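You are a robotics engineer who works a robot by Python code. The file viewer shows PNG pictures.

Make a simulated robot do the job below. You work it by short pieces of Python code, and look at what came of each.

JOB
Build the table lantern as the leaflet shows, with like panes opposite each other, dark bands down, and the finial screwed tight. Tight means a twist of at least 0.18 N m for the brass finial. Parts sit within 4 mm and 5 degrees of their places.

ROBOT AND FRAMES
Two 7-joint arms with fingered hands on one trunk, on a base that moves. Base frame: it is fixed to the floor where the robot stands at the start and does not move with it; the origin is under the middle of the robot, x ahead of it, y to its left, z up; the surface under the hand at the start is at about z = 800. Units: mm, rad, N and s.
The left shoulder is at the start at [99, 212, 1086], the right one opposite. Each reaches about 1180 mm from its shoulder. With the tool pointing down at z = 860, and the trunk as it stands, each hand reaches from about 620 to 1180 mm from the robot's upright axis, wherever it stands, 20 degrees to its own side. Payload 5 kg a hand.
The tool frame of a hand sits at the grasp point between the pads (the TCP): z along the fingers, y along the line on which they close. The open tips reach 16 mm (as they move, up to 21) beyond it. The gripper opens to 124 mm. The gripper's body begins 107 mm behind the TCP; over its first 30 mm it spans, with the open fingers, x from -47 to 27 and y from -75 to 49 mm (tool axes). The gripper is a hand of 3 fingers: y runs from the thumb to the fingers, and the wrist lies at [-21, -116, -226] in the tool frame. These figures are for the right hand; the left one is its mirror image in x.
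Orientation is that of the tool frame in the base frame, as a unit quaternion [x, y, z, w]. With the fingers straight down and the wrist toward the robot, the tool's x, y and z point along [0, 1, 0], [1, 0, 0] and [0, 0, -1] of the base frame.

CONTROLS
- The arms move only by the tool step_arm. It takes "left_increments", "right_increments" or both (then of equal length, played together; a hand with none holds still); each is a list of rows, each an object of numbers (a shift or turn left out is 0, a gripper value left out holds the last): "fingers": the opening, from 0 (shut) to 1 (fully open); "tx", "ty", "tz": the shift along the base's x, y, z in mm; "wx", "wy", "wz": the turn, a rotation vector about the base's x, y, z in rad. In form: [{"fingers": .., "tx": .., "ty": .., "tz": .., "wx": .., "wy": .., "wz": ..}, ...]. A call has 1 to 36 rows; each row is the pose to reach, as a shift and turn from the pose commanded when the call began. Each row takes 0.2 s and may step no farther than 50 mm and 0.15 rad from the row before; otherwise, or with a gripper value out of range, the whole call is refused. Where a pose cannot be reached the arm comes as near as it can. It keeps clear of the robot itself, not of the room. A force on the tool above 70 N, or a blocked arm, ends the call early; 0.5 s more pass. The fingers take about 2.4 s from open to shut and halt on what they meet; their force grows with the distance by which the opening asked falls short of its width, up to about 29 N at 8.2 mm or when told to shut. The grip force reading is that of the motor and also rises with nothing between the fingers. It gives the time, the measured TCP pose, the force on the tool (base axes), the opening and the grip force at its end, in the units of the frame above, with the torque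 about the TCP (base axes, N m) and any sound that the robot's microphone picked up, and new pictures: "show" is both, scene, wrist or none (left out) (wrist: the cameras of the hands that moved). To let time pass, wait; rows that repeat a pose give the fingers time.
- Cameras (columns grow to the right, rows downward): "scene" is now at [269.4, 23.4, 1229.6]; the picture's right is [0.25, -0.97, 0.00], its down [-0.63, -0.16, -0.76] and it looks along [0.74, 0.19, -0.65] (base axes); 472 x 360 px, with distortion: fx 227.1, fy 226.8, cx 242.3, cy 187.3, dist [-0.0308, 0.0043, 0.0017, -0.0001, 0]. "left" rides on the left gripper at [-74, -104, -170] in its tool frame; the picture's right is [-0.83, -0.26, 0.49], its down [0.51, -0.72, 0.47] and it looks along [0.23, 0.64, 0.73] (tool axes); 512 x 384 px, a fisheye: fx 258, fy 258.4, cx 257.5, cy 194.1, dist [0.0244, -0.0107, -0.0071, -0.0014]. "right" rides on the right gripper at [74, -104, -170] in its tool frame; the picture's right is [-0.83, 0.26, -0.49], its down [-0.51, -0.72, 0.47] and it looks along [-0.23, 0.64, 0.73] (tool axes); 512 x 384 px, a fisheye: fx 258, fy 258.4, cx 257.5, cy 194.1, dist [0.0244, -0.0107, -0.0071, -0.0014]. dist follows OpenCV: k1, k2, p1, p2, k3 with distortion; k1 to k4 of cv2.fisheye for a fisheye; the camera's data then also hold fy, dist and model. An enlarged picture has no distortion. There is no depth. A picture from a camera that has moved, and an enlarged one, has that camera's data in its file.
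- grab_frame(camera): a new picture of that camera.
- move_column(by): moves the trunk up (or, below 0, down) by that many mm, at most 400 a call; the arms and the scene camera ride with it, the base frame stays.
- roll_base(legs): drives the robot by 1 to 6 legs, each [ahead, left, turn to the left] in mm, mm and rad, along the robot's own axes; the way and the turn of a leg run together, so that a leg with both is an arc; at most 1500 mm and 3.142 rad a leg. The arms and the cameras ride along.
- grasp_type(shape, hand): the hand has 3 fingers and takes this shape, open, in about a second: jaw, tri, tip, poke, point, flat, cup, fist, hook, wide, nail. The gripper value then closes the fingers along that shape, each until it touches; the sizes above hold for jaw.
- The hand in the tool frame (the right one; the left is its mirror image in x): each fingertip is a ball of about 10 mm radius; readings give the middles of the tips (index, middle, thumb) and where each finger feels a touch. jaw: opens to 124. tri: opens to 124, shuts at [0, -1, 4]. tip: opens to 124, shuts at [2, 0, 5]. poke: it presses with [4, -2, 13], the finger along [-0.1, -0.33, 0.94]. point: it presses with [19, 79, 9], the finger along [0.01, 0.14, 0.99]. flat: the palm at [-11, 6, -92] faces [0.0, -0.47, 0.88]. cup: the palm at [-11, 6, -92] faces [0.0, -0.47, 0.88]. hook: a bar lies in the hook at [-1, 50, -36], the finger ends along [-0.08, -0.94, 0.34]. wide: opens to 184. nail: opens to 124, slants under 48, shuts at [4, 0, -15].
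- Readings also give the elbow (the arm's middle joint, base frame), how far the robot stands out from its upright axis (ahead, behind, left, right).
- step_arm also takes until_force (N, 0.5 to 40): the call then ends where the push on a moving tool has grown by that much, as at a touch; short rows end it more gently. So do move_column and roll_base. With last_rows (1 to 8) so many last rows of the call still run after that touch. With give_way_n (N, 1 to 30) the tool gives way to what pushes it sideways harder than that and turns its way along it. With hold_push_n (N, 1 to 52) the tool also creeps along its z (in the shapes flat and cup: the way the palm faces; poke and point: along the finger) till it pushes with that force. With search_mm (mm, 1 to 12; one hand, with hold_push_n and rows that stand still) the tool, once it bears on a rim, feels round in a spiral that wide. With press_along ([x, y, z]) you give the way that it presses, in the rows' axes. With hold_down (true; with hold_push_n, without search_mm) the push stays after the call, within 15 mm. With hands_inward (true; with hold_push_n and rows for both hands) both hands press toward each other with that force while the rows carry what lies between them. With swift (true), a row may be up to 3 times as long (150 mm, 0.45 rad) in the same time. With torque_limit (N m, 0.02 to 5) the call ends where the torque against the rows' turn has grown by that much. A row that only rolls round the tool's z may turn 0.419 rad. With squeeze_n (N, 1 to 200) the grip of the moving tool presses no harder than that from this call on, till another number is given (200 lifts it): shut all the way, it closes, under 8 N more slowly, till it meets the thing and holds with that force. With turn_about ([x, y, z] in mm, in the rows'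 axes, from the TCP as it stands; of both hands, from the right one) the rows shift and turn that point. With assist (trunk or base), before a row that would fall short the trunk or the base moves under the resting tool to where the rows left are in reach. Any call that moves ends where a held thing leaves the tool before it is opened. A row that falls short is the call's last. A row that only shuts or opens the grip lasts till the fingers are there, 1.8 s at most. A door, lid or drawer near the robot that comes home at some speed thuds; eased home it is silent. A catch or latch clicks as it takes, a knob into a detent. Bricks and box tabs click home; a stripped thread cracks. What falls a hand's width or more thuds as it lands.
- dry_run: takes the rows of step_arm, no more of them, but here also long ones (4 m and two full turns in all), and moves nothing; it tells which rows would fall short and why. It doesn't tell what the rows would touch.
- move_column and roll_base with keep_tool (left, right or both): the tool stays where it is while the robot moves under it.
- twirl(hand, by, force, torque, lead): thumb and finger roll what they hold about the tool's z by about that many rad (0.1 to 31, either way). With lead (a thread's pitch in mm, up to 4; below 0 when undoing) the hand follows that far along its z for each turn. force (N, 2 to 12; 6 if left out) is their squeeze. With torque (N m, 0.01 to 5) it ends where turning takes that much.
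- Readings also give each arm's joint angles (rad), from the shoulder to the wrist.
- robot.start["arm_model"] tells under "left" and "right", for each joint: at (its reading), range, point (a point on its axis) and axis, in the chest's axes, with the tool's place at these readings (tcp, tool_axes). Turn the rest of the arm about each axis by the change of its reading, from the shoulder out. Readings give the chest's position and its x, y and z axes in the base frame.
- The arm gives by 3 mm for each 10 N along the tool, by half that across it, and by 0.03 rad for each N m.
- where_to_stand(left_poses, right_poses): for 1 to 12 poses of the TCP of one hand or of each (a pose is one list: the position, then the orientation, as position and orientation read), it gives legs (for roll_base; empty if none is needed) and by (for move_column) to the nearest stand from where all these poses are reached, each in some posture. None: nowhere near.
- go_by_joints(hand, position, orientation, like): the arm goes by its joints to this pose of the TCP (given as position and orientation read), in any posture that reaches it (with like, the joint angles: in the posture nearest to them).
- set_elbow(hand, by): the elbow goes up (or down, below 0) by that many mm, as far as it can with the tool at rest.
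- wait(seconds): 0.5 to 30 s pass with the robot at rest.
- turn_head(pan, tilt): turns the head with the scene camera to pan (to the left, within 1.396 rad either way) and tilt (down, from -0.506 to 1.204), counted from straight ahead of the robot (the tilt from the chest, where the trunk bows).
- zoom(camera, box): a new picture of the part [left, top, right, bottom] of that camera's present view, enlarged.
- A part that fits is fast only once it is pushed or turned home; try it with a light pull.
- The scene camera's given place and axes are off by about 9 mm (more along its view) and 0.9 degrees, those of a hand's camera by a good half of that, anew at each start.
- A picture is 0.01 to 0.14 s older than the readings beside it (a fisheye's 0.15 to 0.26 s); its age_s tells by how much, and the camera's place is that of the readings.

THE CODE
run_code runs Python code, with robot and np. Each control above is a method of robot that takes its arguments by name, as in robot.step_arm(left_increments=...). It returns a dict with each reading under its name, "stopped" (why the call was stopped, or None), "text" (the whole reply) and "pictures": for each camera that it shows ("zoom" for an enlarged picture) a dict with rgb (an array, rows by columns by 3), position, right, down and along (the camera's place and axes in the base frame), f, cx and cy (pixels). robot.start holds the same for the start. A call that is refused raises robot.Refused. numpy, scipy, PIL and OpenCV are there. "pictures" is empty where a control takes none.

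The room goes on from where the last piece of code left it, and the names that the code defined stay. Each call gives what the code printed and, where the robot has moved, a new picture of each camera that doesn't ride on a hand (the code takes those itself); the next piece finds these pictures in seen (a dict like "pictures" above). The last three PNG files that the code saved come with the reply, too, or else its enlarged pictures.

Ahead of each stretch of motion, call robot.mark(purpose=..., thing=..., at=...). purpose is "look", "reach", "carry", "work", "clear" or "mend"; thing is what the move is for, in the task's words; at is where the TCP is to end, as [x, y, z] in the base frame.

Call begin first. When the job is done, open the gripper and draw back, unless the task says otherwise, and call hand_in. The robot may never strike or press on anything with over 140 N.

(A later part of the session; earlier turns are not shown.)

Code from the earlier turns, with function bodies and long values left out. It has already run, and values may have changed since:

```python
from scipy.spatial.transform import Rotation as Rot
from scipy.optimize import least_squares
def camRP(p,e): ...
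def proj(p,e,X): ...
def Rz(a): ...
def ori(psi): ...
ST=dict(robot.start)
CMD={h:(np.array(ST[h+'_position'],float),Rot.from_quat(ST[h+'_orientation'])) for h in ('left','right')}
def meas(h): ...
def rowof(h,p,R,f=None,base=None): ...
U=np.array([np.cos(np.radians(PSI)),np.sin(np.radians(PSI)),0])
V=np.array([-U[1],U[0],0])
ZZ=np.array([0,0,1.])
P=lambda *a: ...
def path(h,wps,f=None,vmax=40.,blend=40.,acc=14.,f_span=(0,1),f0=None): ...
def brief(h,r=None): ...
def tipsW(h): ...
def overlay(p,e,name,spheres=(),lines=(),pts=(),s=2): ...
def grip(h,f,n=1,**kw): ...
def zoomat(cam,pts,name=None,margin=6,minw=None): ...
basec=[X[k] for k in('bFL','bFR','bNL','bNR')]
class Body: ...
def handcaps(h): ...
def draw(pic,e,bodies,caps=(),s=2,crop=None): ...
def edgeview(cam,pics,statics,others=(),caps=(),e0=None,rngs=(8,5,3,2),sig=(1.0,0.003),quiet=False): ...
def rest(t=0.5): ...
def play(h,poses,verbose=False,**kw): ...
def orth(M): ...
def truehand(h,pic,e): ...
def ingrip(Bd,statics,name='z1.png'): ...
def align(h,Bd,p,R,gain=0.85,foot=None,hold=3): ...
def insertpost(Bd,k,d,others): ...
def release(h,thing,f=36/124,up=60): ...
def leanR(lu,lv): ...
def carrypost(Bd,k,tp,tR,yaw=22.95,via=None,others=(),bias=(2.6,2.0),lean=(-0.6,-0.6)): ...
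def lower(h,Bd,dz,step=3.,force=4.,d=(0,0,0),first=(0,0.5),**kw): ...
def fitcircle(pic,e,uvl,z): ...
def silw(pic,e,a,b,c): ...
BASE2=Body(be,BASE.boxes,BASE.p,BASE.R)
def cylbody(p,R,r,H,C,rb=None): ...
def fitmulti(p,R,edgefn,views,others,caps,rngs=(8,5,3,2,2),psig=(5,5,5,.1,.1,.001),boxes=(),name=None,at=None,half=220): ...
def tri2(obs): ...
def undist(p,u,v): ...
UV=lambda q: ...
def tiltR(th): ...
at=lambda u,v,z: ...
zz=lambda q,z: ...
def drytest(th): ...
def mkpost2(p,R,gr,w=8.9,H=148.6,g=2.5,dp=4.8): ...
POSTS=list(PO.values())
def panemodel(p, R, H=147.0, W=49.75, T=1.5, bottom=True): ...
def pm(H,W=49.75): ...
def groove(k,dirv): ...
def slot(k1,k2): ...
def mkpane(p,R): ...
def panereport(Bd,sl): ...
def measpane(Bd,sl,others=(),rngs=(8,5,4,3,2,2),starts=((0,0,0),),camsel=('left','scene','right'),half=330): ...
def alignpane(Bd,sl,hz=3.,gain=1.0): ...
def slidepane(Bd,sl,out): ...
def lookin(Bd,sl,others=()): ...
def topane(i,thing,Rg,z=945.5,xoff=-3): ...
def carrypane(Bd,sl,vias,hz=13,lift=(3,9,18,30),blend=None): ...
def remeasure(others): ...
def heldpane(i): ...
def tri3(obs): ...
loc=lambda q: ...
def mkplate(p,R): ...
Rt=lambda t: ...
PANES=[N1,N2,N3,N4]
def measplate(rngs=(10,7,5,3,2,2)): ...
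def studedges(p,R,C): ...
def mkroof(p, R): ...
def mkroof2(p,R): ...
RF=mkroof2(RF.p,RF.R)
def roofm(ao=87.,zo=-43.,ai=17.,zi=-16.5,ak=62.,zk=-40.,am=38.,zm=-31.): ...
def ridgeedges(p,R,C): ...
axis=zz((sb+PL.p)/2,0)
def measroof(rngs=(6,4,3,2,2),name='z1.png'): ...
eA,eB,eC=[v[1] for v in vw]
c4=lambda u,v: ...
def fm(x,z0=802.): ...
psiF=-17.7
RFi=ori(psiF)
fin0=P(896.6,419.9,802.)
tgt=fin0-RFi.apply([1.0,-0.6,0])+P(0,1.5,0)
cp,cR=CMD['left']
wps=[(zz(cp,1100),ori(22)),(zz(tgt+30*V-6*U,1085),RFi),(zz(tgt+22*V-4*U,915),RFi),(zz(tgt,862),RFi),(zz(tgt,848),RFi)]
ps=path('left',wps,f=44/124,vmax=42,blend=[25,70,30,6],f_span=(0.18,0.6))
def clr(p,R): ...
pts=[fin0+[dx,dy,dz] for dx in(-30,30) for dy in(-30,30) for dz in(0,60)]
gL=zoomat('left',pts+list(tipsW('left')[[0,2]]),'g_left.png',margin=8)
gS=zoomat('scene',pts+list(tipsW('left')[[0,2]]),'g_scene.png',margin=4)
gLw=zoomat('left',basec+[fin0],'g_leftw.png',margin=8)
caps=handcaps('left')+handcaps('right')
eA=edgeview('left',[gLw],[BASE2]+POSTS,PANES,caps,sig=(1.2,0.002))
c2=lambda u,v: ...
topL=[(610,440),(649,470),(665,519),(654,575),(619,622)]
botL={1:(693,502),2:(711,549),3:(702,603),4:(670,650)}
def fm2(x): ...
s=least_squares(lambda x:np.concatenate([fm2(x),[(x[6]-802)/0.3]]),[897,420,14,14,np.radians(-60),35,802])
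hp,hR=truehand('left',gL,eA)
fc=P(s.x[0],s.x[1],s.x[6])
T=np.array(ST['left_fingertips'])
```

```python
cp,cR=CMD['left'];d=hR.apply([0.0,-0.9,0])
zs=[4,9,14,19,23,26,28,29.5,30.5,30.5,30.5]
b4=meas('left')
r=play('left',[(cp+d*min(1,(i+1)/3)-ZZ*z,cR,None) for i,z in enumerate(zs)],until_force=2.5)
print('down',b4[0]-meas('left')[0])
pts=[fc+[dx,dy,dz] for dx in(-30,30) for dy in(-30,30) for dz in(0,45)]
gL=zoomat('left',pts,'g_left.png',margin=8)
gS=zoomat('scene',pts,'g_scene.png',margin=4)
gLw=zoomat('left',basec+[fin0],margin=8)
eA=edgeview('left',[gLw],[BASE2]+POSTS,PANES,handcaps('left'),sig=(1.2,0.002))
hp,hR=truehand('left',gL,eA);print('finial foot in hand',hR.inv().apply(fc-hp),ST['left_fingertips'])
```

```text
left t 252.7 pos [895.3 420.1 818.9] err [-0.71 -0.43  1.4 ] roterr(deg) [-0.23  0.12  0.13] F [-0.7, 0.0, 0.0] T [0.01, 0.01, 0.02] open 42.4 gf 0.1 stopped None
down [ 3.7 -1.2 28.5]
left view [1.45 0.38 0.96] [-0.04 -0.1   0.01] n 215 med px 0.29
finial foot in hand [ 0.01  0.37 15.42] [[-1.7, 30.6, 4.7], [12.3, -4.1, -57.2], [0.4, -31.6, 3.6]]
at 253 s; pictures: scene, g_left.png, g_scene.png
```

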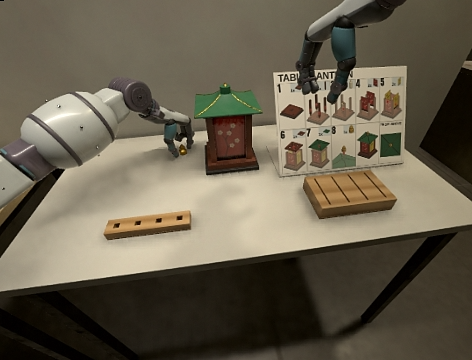

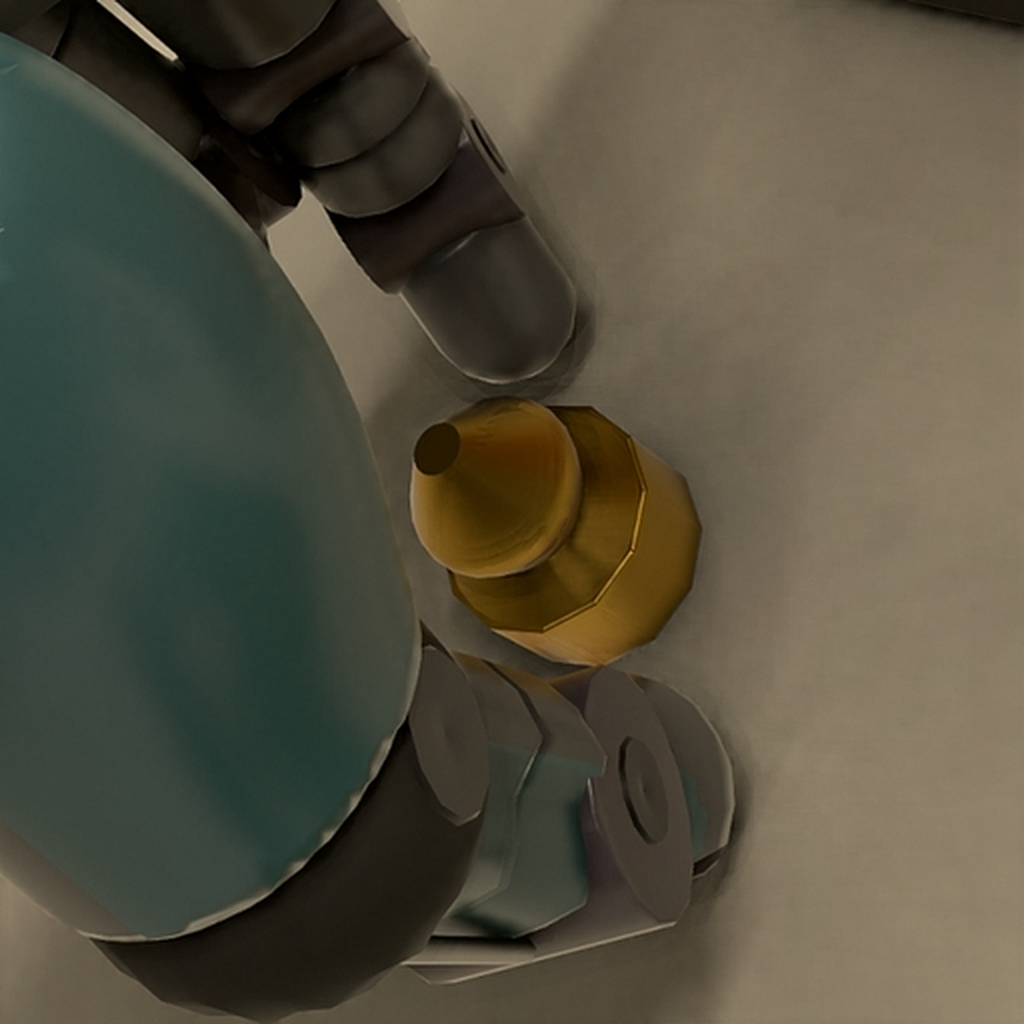

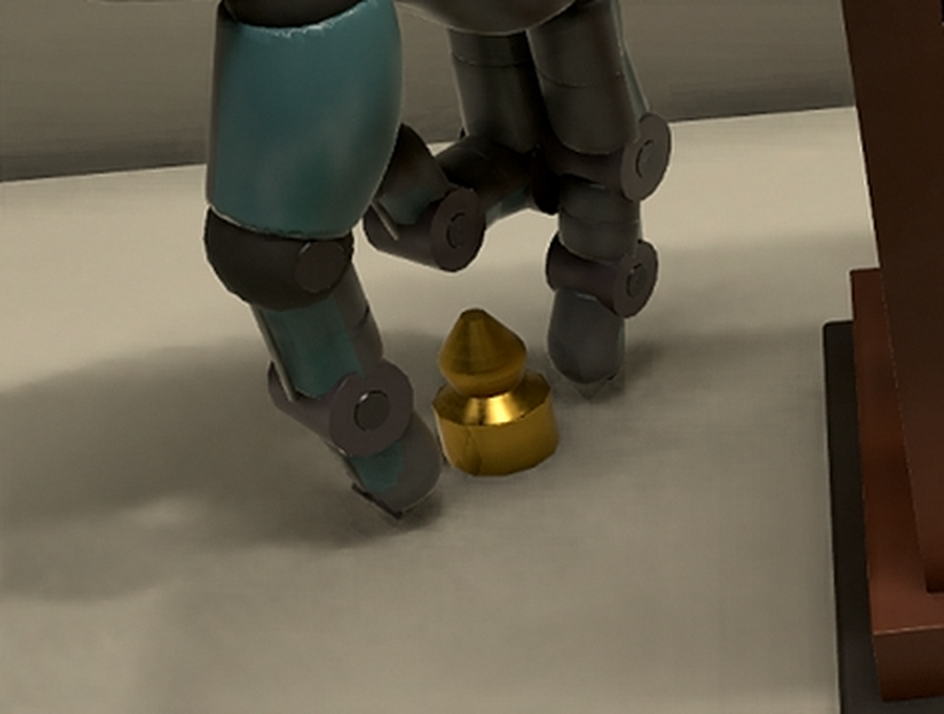

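```python
cp,cR=CMD['left'];d=hR.apply([-0.7,1.0,1.0])
r=play('left',[(cp+d,cR,38/124),(cp+d,cR,33/124)],until_force=2.5,squeeze_n=8)
r=grip('left',0.0,1,squeeze_n=8,verbose=True)
rest(0.5)
gL=zoomat('left',pts,'g_left.png',margin=8)
gS=zoomat('scene',pts,'g_scene.png',margin=4)
gLw=zoomat('left',basec+[fin0],margin=8)
eA=edgeview('left',[gLw],[BASE2]+POSTS,PANES,handcaps('left'),sig=(1.2,0.002))
hp,hR=truehand('left',gL,eA);print('old finial foot in hand',hR.inv().apply(fc-hp),ST['left_fingertips']);brief('left')
```

```text
left t 254.4 pos [896.  420.1 818. ] err [-0.75  0.53  1.5 ] roterr(deg) [-0.23  0.12  0.13] F [0.8, 0.5, 0.4] T [0.0, 0.0, -0.02] open 33.6 gf 0.1 stopped None
t: 255.9
left_position: [896.1, 420.1, 817.9]
left_orientation: [0.807, 0.591, -0.002, 0.001]
left_ft_force: [-0.5, 0.1, -0.4]
left_mean force: [0.01, -0.02, 0.19]
left_ft_torque: [-0.01, -0.02, 0.0]
left_opening: 23.3
left_grasp_force: 8.6
left_shape: tip
left_fingertips: [[-2.5, 22.0, 5.3], [12.9, -5.3, -63.5], [0.7, -20.2, 2.5]]
left_touch: [[-2.2, 14.9, 4.8], -, [0.9, -11.2, 2.7]]
left_joint angles: [1.719, 0.967, -0.92, 1.426, 1.246, -1.119, 0.038]
left_elbow: [371.9, 589.4, 970.5]
right_position: [785.6, -5.3, 1081.1]
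right_orientation: [0.384, 0.923, 0.0, -0.001]
right_ft_force: [-0.6, -0.3, -0.1]
right_mean force: [0.15, 0.08, 0.11]
right_ft_torque: [0.0, 0.01, 0.0]
right_opening: 46.5
right_grasp_force: 0.1
right_shape: jaw
right_fingertips: [[8.6, 31.9, 4.0], [-14.9, 32.4, 4.7], [-0.4, -32.9, 3.0]]
right_joint angles: [2.522, 0.635, -1.543, 1.684, 1.66, -1.138, 0.323]
right_elbow: [482.2, -467.2, 1215.7]
left joints allow a turn about the tool's z of: [1.745, -3.142]
trunk travel left (down, up): [-276.0, 288.0]
robot x, y, heading: [-1.0, 0.1, 0.0]
stands out: [954.0, 297.0, 678.0, 546.0]
chest position: [82.9, -0.4, 1099.3]
chest axes: [[0.8074, 0.0, -0.59], [0.0, 1.0, 0.0], [0.59, 0.0, 0.8074]]
head pan, tilt: [0.25, 0.705]
left t 255.9 pos [896.1 420.1 817.9] err [-0.65  0.53  1.4 ] roterr(deg) [-0.23  0.12  0.13] F [-0.5, 0.1, -0.4] T [-0.01, -0.02, 0.0] open 23.3 gf 8.6 stopped None
left view [ 0.7   0.88 -0.05] [-0.06 -0.12 -0.05] n 213 med px 0.34
old finial foot in hand [ 0.01  0.1  14.43] [[-1.3, 20.9, 4.9], [13.4, -4.7, -70.2], [0.5, -19.9, 2.6]]
left t 256.4 pos [896.1 420.1 817.9] err [-0.65  0.53  1.4 ] roterr(deg) [-0.23  0.12  0.13] F [-0.1, 0.1, -0.4] T [-0.01, -0.01, -0.02] open 23.3 gf 7.6 stopped None
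at 256 s; pictures: scene, g_left.png, g_scene.png
```

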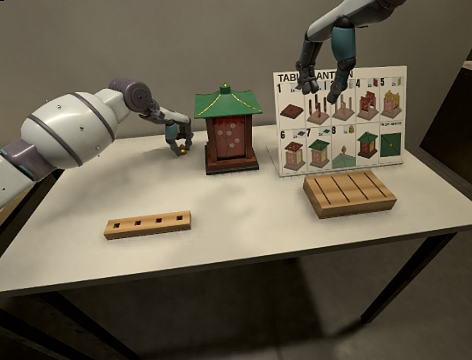

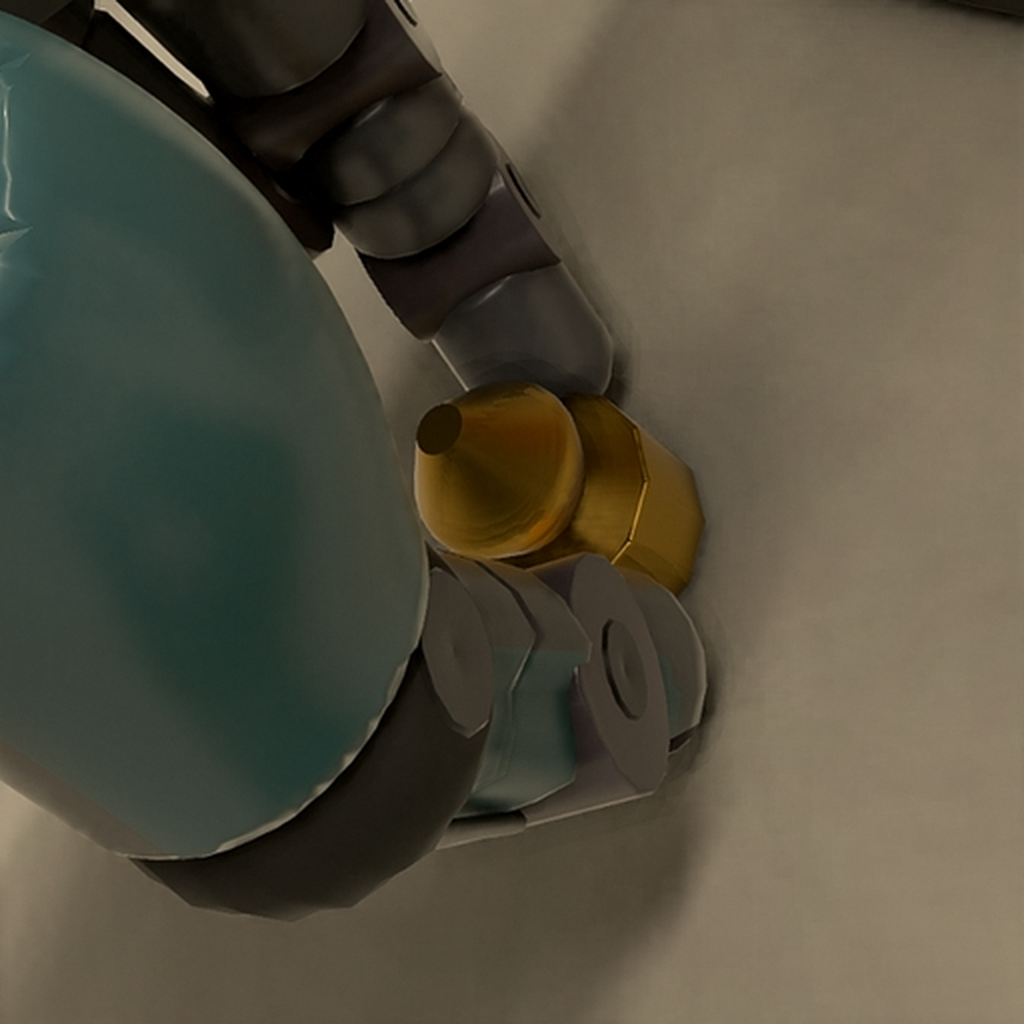

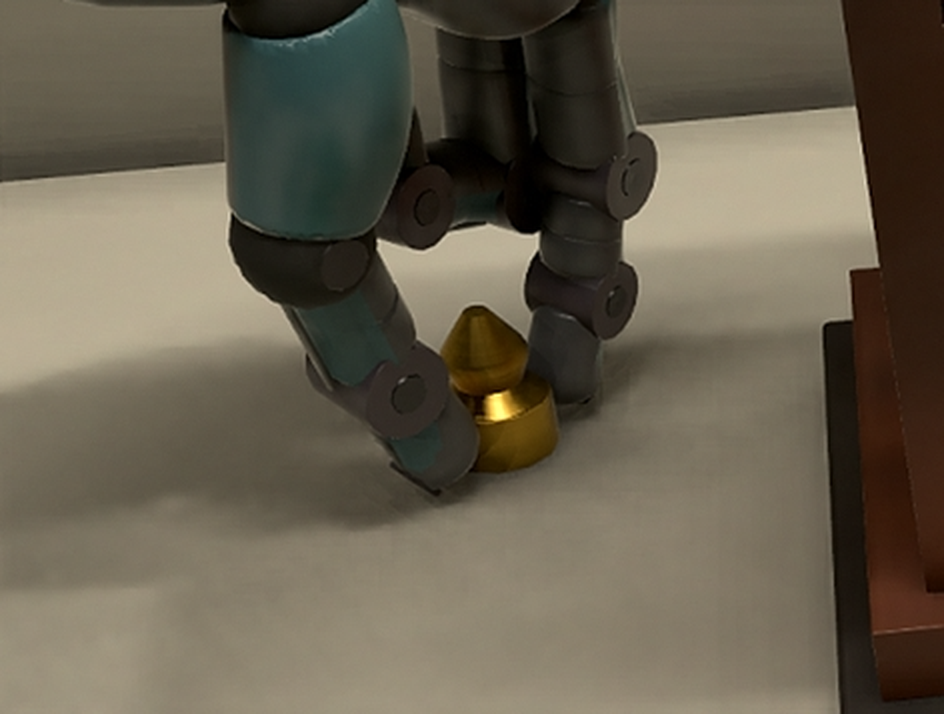

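```python
def vtx(k,z,r=13.85): return P(r*np.cos(-k*np.pi/6),r*np.sin(-k*np.pi/6),z)
def finedges(p,R,C):
    d=R.inv().apply(C-p);ed=[]
    for k in range(12):
        a,b=vtx(k,0),vtx(k+1,0);n=(a+b)/np.linalg.norm(a+b);front=(d-(a+b)/2)[:2]@n[:2]>0
        if front: ed+=[(a,b)]
        if front: ed+=[(a+[0,0,14],b+[0,0,14])]
        a2,b2=vtx(k+1,0),vtx(k+2,0);n2=(a2+b2)/np.linalg.norm(a2+b2);f2=(d-(a2+b2)/2)[:2]@n2[:2]>0
        if front!=f2: ed.append((b,b+[0,0,14]))
    t=np.linspace(0,2*np.pi,13);c=[P(2.5*np.cos(x),2.5*np.sin(x),36) for x in t];ed+=list(zip(c[:-1],c[1:]))
    return ed
def fitfin(p0,R0_,obs,sig=(3,3,3,.15,.15,.5)):
    def res(x):
        R=Rot.from_rotvec(x[3:])*R0_;out=[x/np.array(sig)]
        for pic,e,q,uv in obs:
            out.append(((proj(pic,e,p0+x[:3]+R.apply(np.array(q)))-np.array([c2(*a) for a in uv]))/0.7).ravel())
        return np.concatenate(out)
    s=least_squares(res,np.zeros(6));R=Rot.from_rotvec(s.x[3:])*R0_;sd=np.sqrt(np.diag(np.linalg.pinv(s.jac.T@s.jac)))
    print('foot',p0+s.x[:3],'sd',sd[:3],'lean x,y',np.degrees(R.apply(ZZ)[:2]),'sd',np.degrees(sd[3:5]),'yaw',np.degrees(np.arctan2(*R.apply([1,0,0])[[1,0]])).round(1),'max',np.abs(s.fun[6:]).max().round(2))
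    return p0+s.x[:3],R
qL=[vtx(k,14) for k in range(4)]+[vtx(k,0) for k in(1,2,3)]+[P(0,0,36)]
fp,fRr=fitfin(fc,Rz(-63.6),[(gL,eA,qL,[(601,395),(638,428),(650,481),(636,543),(691,470),(705,522),(692,578),(439,429)])])
print('in hand',hR.inv().apply(fp-hp),np.degrees(hR.inv().apply(fRr.apply(ZZ))[:2]))
FN=Body(finedges(fp,fRr,camRP(gL,eA)[1]),[],fp,fRr);draw(gL,eA,[FN]).save('o1.png')
FN2=Body(finedges(fp,fRr,camRP(gS,eB)[1]),[],fp,fRr);draw(gS,eB,[FN2]).save('o2.png')
print(robot.dry_run(left_increments=[rowof('left',p,R) for p,R in [(P(890,445,900),RFi),(P(890,445,1090),RFi),(P(899,243,1075),RFi),(P(899,243,1060),RFi),(P(899,243,1060),ori(-80))]])['text'])
```

```text
foot [896.56 420.58 802.42] sd [0.71 0.19 1.12] lean x,y [ 0.58 -0.67] sd [0.39 0.53] yaw -66.4 max 1.89
in hand [ 0.16  0.25 14.01] [-0.49  0.58]
every row is in reach
left fingertips at the last pose, as now bent (base frame): [[900.0, 222.0, 1055.0], [911.0, 250.0, 1130.0], [895.0, 263.0, 1057.0]]
at 256 s; pictures: scene, o1.png, o2.png
```

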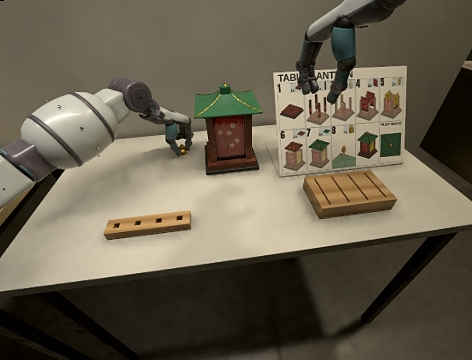

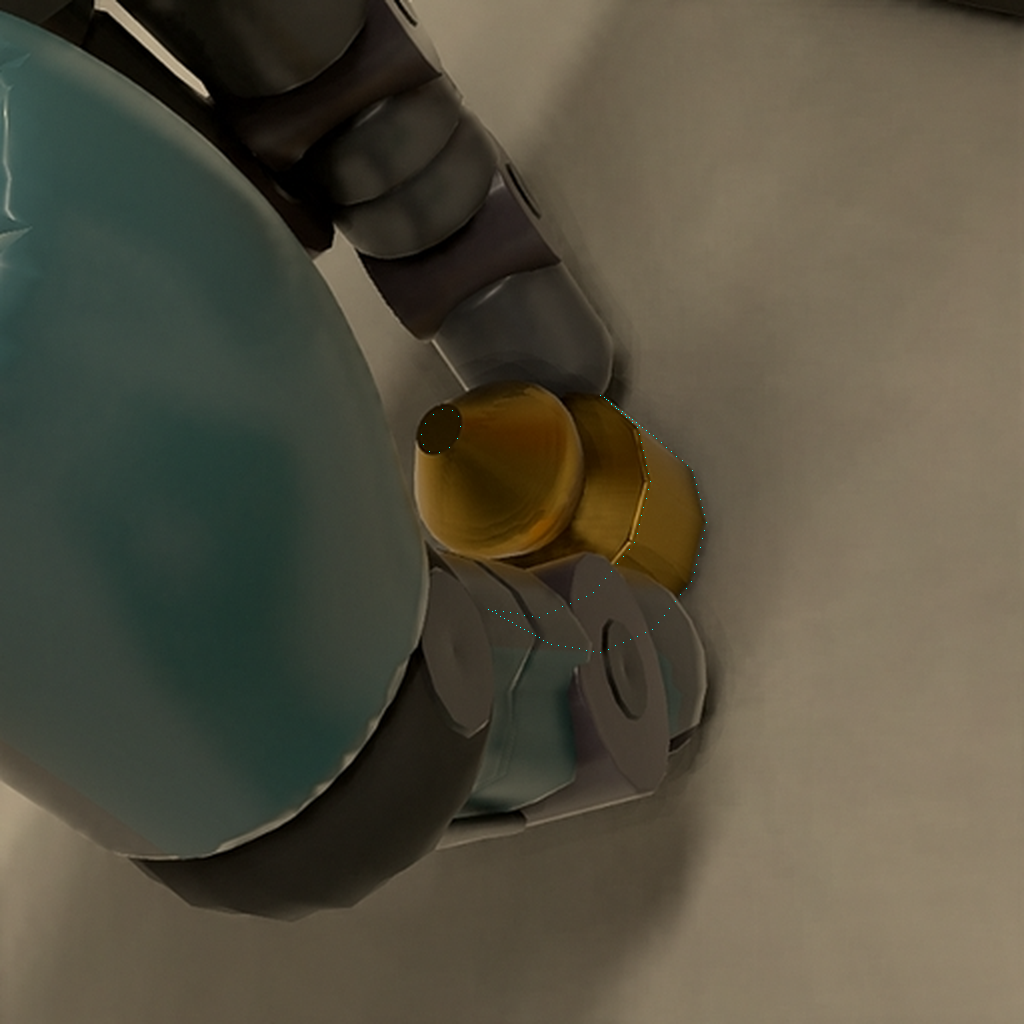

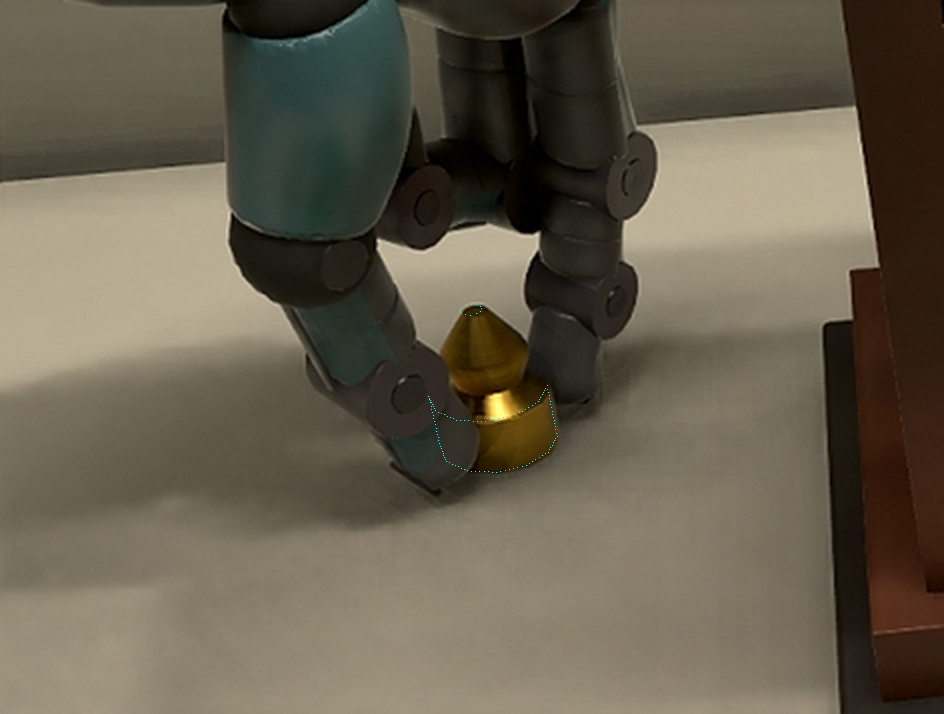

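```python
cp,cR=CMD['left'];mp,mR=meas('left')
ihF=(hR.inv().apply(fp-hp),hR.inv()*fRr)
goal=zz(axis,1058.5)-cR.apply(ihF[0])+P(0,1.5,0)
robot.mark(purpose='carry',thing='finial',at=zz(goal,1062).tolist())
wps=[(zz(cp,850),cR),(zz(cp+22*V-4*U,915),cR),(zz(cp+24*V-4*U,1098),cR),(zz(goal,1090),cR),(goal,cR)]
ps=path('left',wps,vmax=38,blend=[15,30,75,14],acc=9)
print(len(ps),[round(clr(p,R)) for p,R,f in ps]);print([np.round(UV(p)).tolist() for p,R,f in ps])
r=play('left',ps[:2]);print(ST['left_fingertips'],ST.get('left_touch'))
ok=(not r['stopped']) and 21<ST['left_opening']<26 and 'left_touch' in r
if ok:
    ps=path('left',wps,vmax=38,blend=[15,30,75,14],acc=9)
    r=play('left',ps+[ps[-1]]*3,verbose=True)
sp=[zz(axis,z)+[dx,dy,0] for dx in(-28,28) for dy in(-28,28) for z in(1030,1095)]
hL=zoomat('left',sp,'h_left.png',margin=6);hS=zoomat('scene',sp,'h_scene.png',margin=3,minw=40);hR_=zoomat('right',sp,'h_right.png',margin=3,minw=40)
```

```text
17 [48, 37, 27, 33, 38, 40, 59, 71, 82, 83, 78, 59, 51, 46, 41, 31, 25]
[[66.0, 164.0, 825.0], [66.0, 164.0, 842.0], [65.0, 169.0, 867.0], [63.0, 180.0, 900.0], [62.0, 185.0, 935.0], [62.0, 186.0, 971.0], [62.0, 187.0, 1007.0], [62.0, 185.0, 1043.0], [57.0, 172.0, 1076.0], [47.0, 142.0, 1093.0], [36.0, 108.0, 1095.0], [24.0, 74.0, 1093.0], [15.0, 46.0, 1092.0], [7.0, 23.0, 1091.0], [1.0, 6.0, 1088.0], [-0.0, 1.0, 1078.0], [-0.0, 1.0, 1073.0]]
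left_touch: [[-1.6, 13.6, 4.7], -, [0.4, -12.5, 3.0]]
left t 257.3 pos [894.9 419.1 841.4] err [-1.69 -0.71 -0.74] roterr(deg) [-0.14  0.19  0.13] F [-0.3, -0.4, -1.4] T [0.03, 0.01, 0.02] open 23.3 gf 7.7 stopped None
[[-1.3, 20.9, 4.9], [12.8, -4.2, -69.6], [0.5, -19.9, 2.6]] [[-1.6, 13.6, 4.7], None, [0.4, -12.5, 3.0]]
t: 261.2
left_position: [896.4, 244.1, 1072.1]
left_orientation: [0.807, 0.591, -0.002, 0.001]
left_ft_force: [-1.0, -0.1, -0.5]
left_mean force: [-0.36, -0.25, -1.23]
left_ft_torque: [0.02, 0.01, -0.01]
left_opening: 23.0
left_grasp_force: 8.5
left_shape: tip
left_fingertips: [[-2.0, 21.2, 5.1], [13.4, -2.9, -72.0], [-1.2, -20.2, 2.9]]
left_touch: [[-2.1, 14.2, 4.5], -, [-0.2, -12.6, 3.8]]
left_joint angles: [2.103, 0.728, -0.939, 1.468, 1.204, -1.513, 0.314]
left_elbow: [477.7, 507.1, 1072.5]
right_position: [785.6, -5.3, 1081.1]
right_orientation: [0.384, 0.923, 0.0, -0.001]
right_ft_force: [-0.8, 0.2, -0.9]
right_mean force: [-0.18, -0.29, 0.31]
right_ft_torque: [-0.03, 0.02, 0.01]
right_opening: 46.5
right_grasp_force: 0.0
right_shape: jaw
right_fingertips: [[8.6, 31.9, 4.0], [-14.9, 32.4, 4.7], [-0.4, -32.9, 3.0]]
right_joint angles: [2.52, 0.635, -1.545, 1.686, 1.658, -1.136, 0.323]
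right_elbow: [483.4, -469.6, 1217.7]
left joints allow a turn about the tool's z of: [1.571, -2.443]
trunk travel left (down, up): [-276.0, 288.0]
robot x, y, heading: [-1.0, 0.1, 0.0]
stands out: [956.0, 297.0, 604.0, 546.0]
chest position: [82.7, -1.0, 1098.6]
chest axes: [[0.8079, 0.0, -0.5893], [0.0, 1.0, 0.0], [0.5893, 0.0, 0.8079]]
head pan, tilt: [0.25, 0.705]
left t 261.2 pos [ 896.4  244.1 1072.1] err [-2.39  0.19 -0.41] roterr(deg) [-0.23  0.12  0.13] F [-1.0, -0.1, -0.5] T [0.02, 0.01, -0.01] open 23.0 gf 8.5 stopped None
at 261 s; pictures: scene, h_left.png, h_scene.png, h_right.png
```

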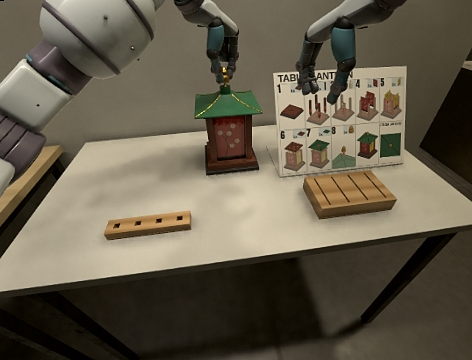

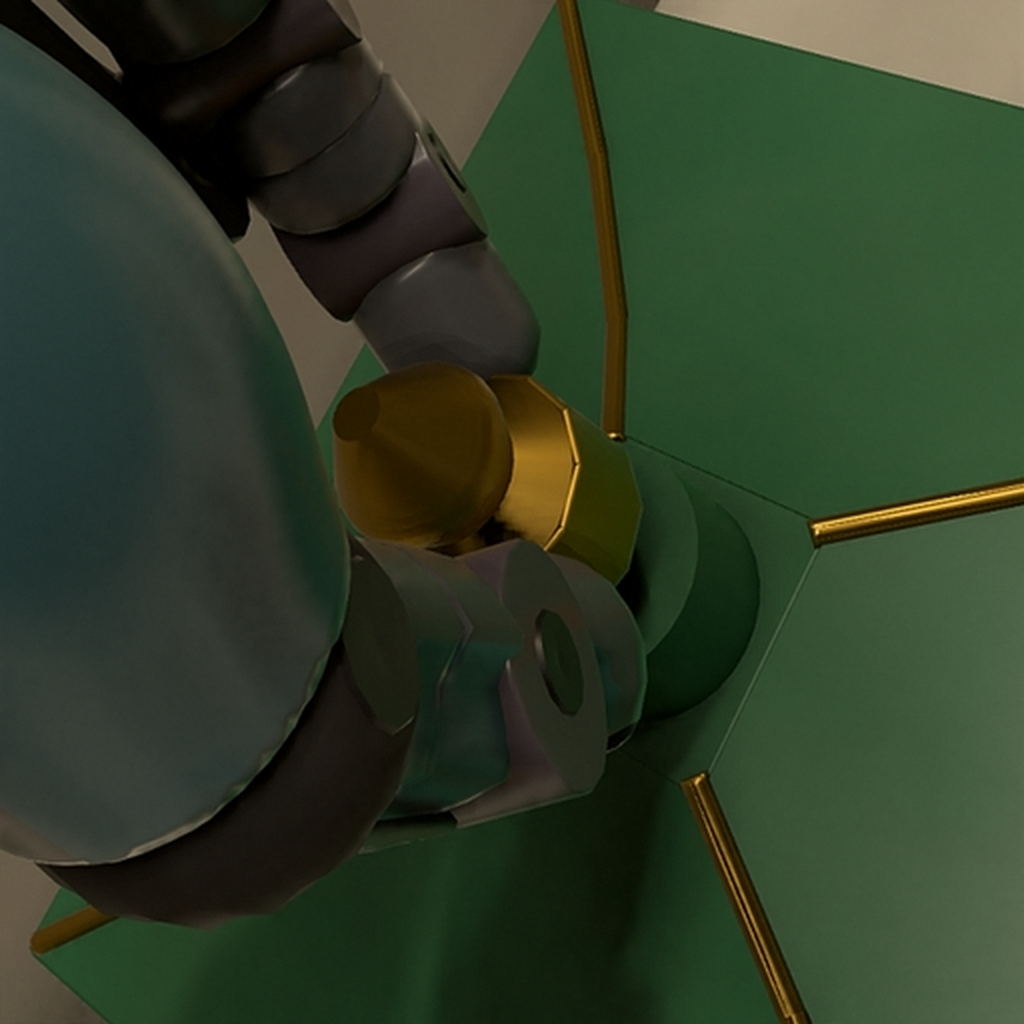

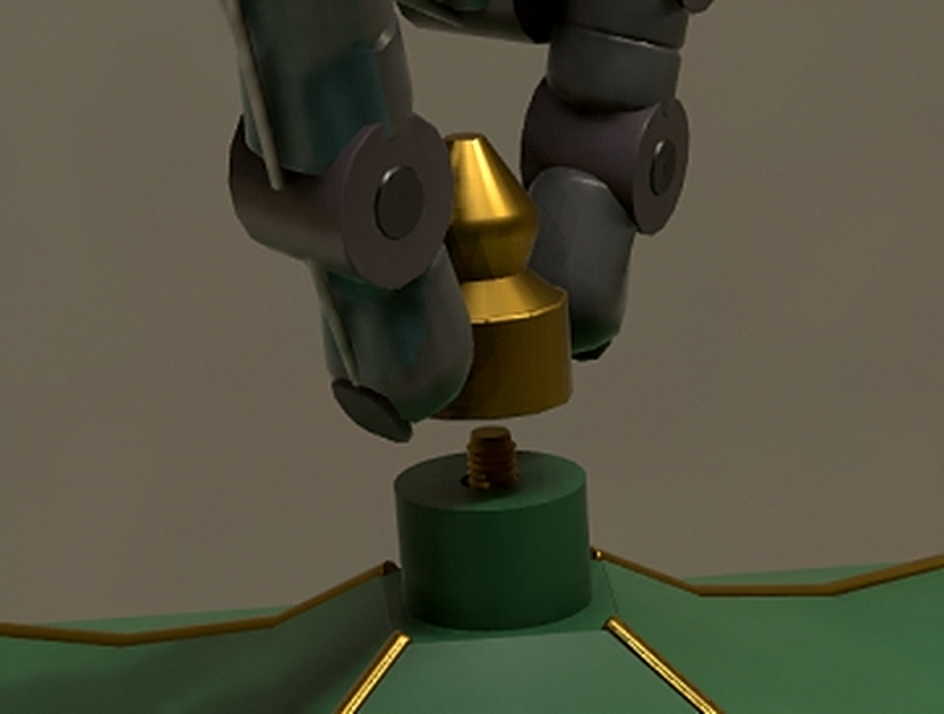

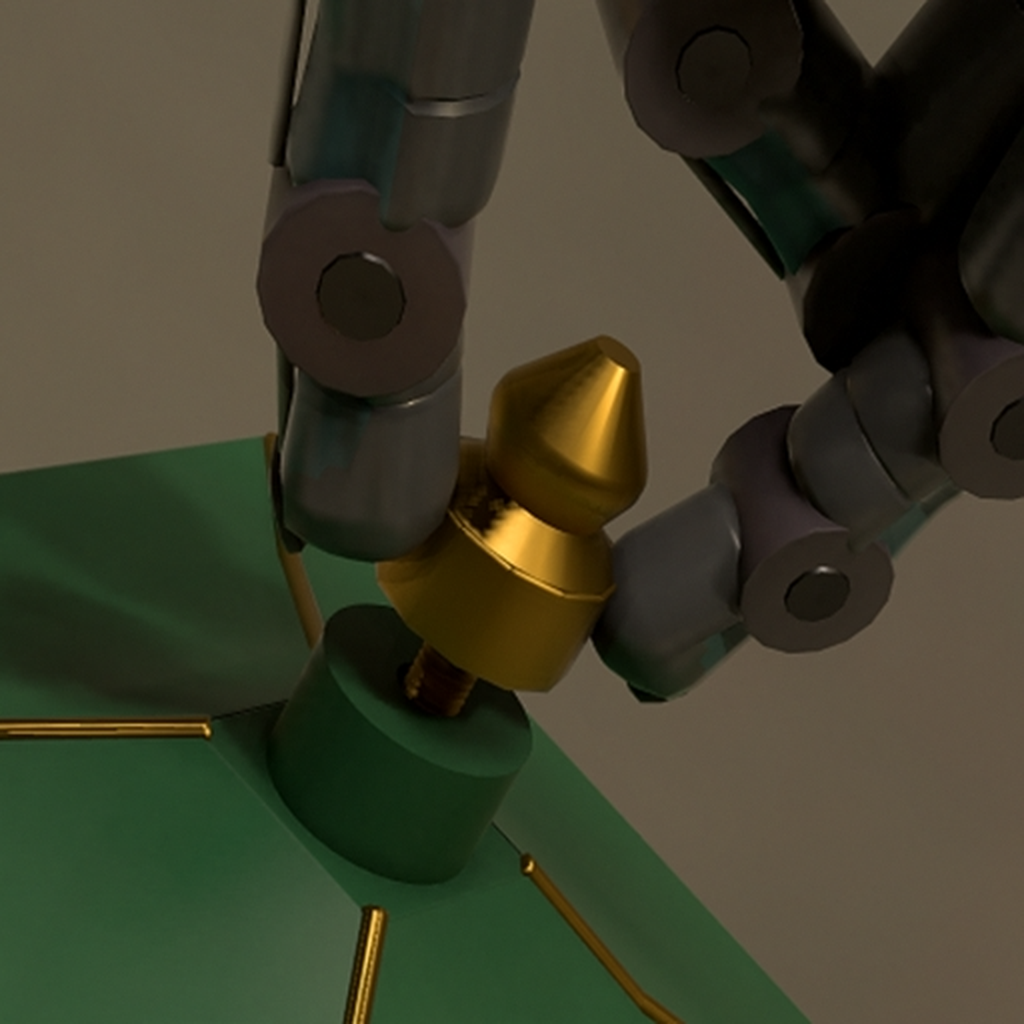

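```python
o,vw=measroof(name='z1.png');eA,eB,eC=[v[1] for v in vw]
hp,hR=truehand('left',hL,eA);print('true hand',hp,np.degrees((hR*meas('left')[1].inv()).as_rotvec()))
t=np.linspace(0,2*np.pi,49)
ring=lambda c,r:np.array([c+[r*np.cos(x),r*np.sin(x),0] for x in t])
fp,fRr=fitfin(hp+hR.apply(ihF[0]),hR*ihF[1],[(hL,eA,qL,[(530,375),(568,407),(580,463),(563,528),(626,448),(642,503),(628,569),(357,413)]),(hS,eB,[P(0,0,36)],[(464,136)]),(hR_,eC,[P(0,0,36)],[(617,356)])])
print('off axis',UV(fp)-UV(axis))
def ov3(pics,fp,fRr,names=('o1.png','o2.png','o3.png')):
    for (pic,e),nm in zip(pics,names):
        ed=finedges(fp,fRr,camRP(pic,e)[1])
        overlay(pic,e,nm,lines=[ring(RF.p,15.15),ring(zz(axis,1051),2.8),ring(zz(axis,1044),4.1)]+[fp+fRr.apply(np.array(x)) for x in ed])
ov3([(hL,eA),(hS,eB),(hR_,eC)],fp,fRr)
```

```text
left view [ 0.27  0.41 -0.06] [-0.03  0.03 -0.  ] n 167 med px 0.2
scene view [0.19 0.2  0.48] [-0.03  0.01  0.02] n 478 med px 0.53
right view [-0.21 -1.64  1.19] [-0.02  0.1   0.13] n 552 med px 0.49
pos [ 899.16  243.84 1043.87] sd [0.1  0.08 0.06] yaw 22.27 lean U,V [ 0.02 -0.06] sd [0.06 0.04 0.07] n [305, 424, 367] med 0.42
hole foot off the stud axis U,V,z [   0.59    1.23 1018.87]
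true hand [ 897.18  243.98 1073.74] [ 0.15  0.08 -0.01]
foot [ 900.    243.77 1055.91] sd [0.2  0.12 0.15] lean x,y [1.41 1.43] sd [0.31 0.4 ] yaw -67.1 max 3.47
off axis [   1.35    0.81 1055.91]
at 261 s; pictures: o1.png, o2.png, o3.png
```

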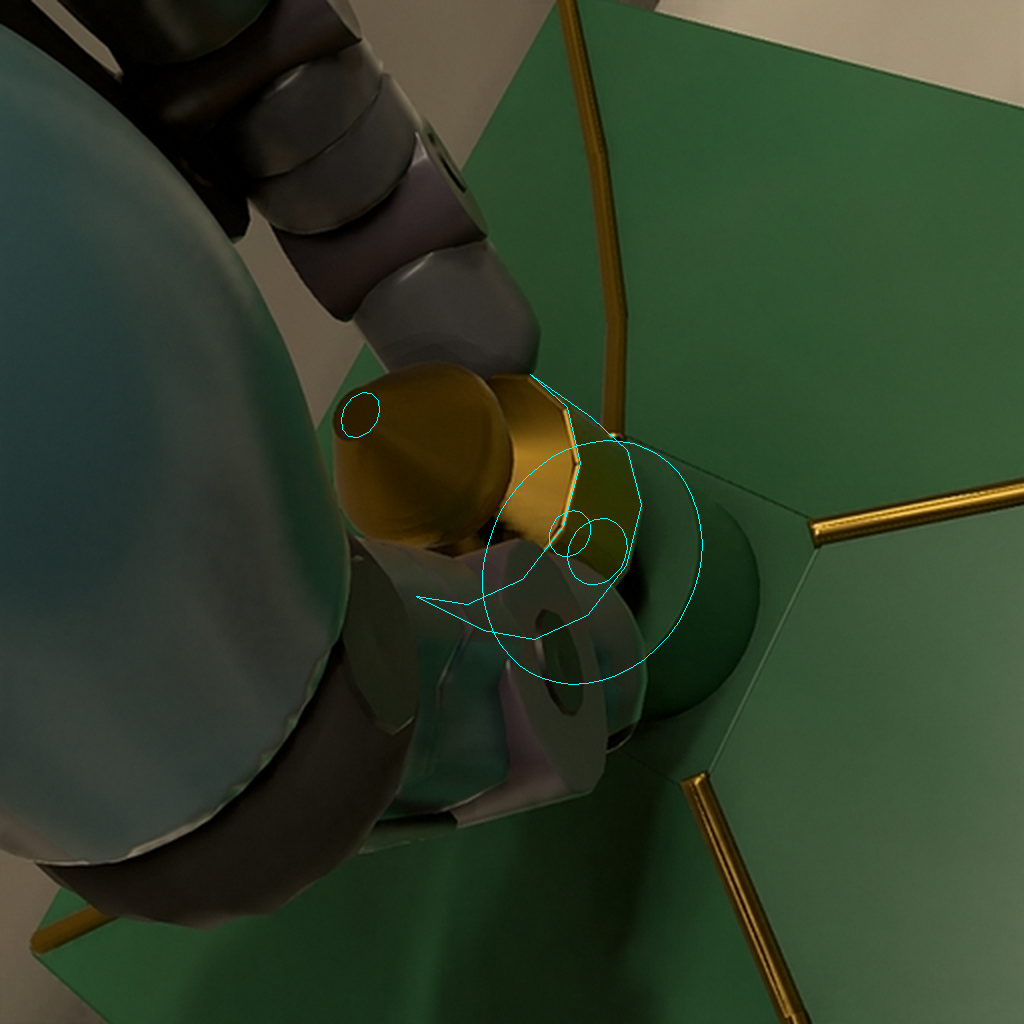

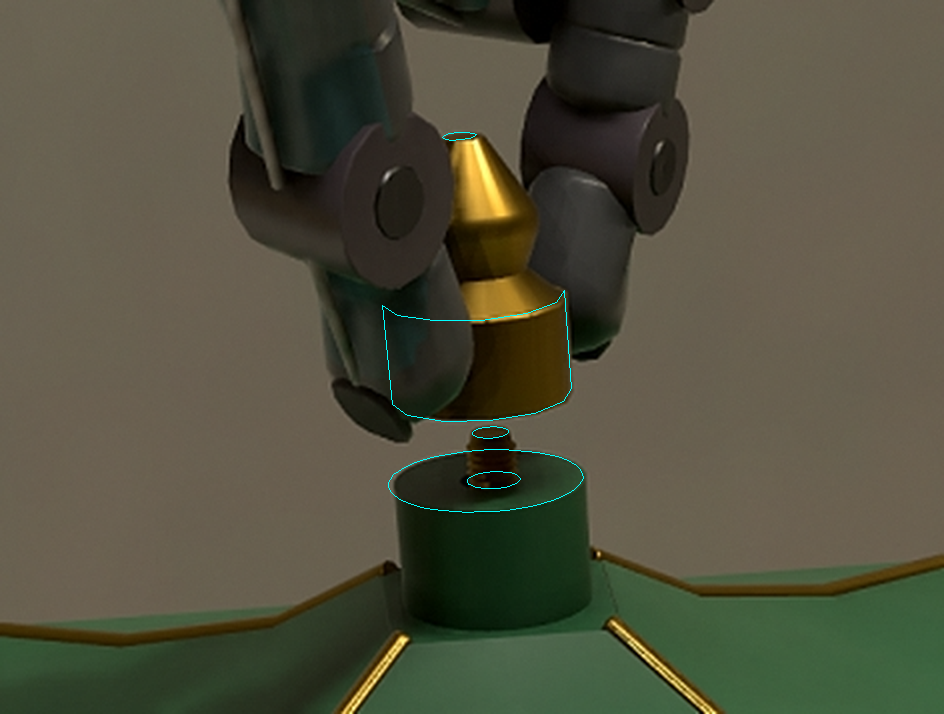

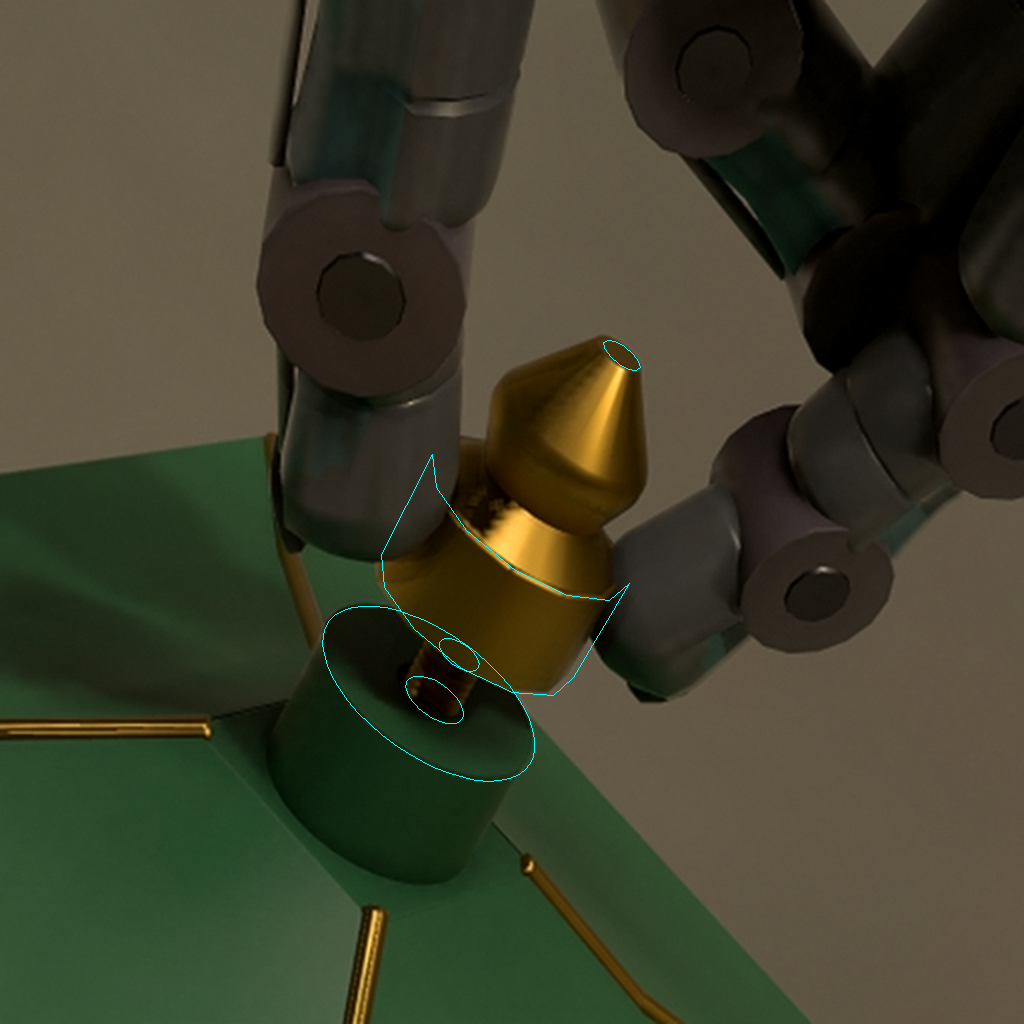

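```python
FN=Body([],[],zz(axis+0.4*U+0.6*V,1056.1),fRr)
r=lower('left',FN,10,step=1.5,force=2.5,d=-0.4*U-0.6*V,first=(0.5,1.5,3))
rest(0.5);brief('left');print(ST['left_mean force'],ST['left_fingertips'],ST['left_touch'],FN.p)
sp=[zz(axis,z)+[dx,dy,0] for dx in(-28,28) for dy in(-28,28) for z in(1030,1095)]
hL=zoomat('left',sp,'h_left.png',margin=6);hS=zoomat('scene',sp,'h_scene.png',margin=3,minw=40);hR_=zoomat('right',sp,'h_right.png',margin=3,minw=40)
```

```text
left_touch: [[-1.7, 13.8, 5.5], -, [-1.1, -11.3, 2.8]]
left t 263.8 pos [ 898.3  242.9 1065.3] err [-0.35 -0.3  -0.01] roterr(deg) [-0.23  0.12  0.13] F [0.3, -0.4, -0.4] T [0.0, 0.0, 0.01] open 22.2 gf 8.0 stopped stopped in row 10 (left hand): the force on the tool changed by as much as was asked; the commanded pose now lies on the row's line, as far along as the tool got
went down 6.8
left t 264.3 pos [ 898.3  242.8 1065.3] err [-0.35 -0.4  -0.01] roterr(deg) [-0.23  0.12  0.13] F [0.4, 0.0, 0.9] T [0.01, -0.02, 0.0] open 22.2 gf 8.0 stopped None
[0.09, -0.07, 0.65] [[-1.7, 20.6, 4.4], [13.4, -2.9, -72.0], [-0.7, -18.8, 3.7]] [[-2.2, 14.5, 5.2], None, [-0.7, -12.1, 3.5]] [ 901.11  242.   1049.3 ]
at 264 s; pictures: scene, h_left.png, h_scene.png, h_right.png
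```

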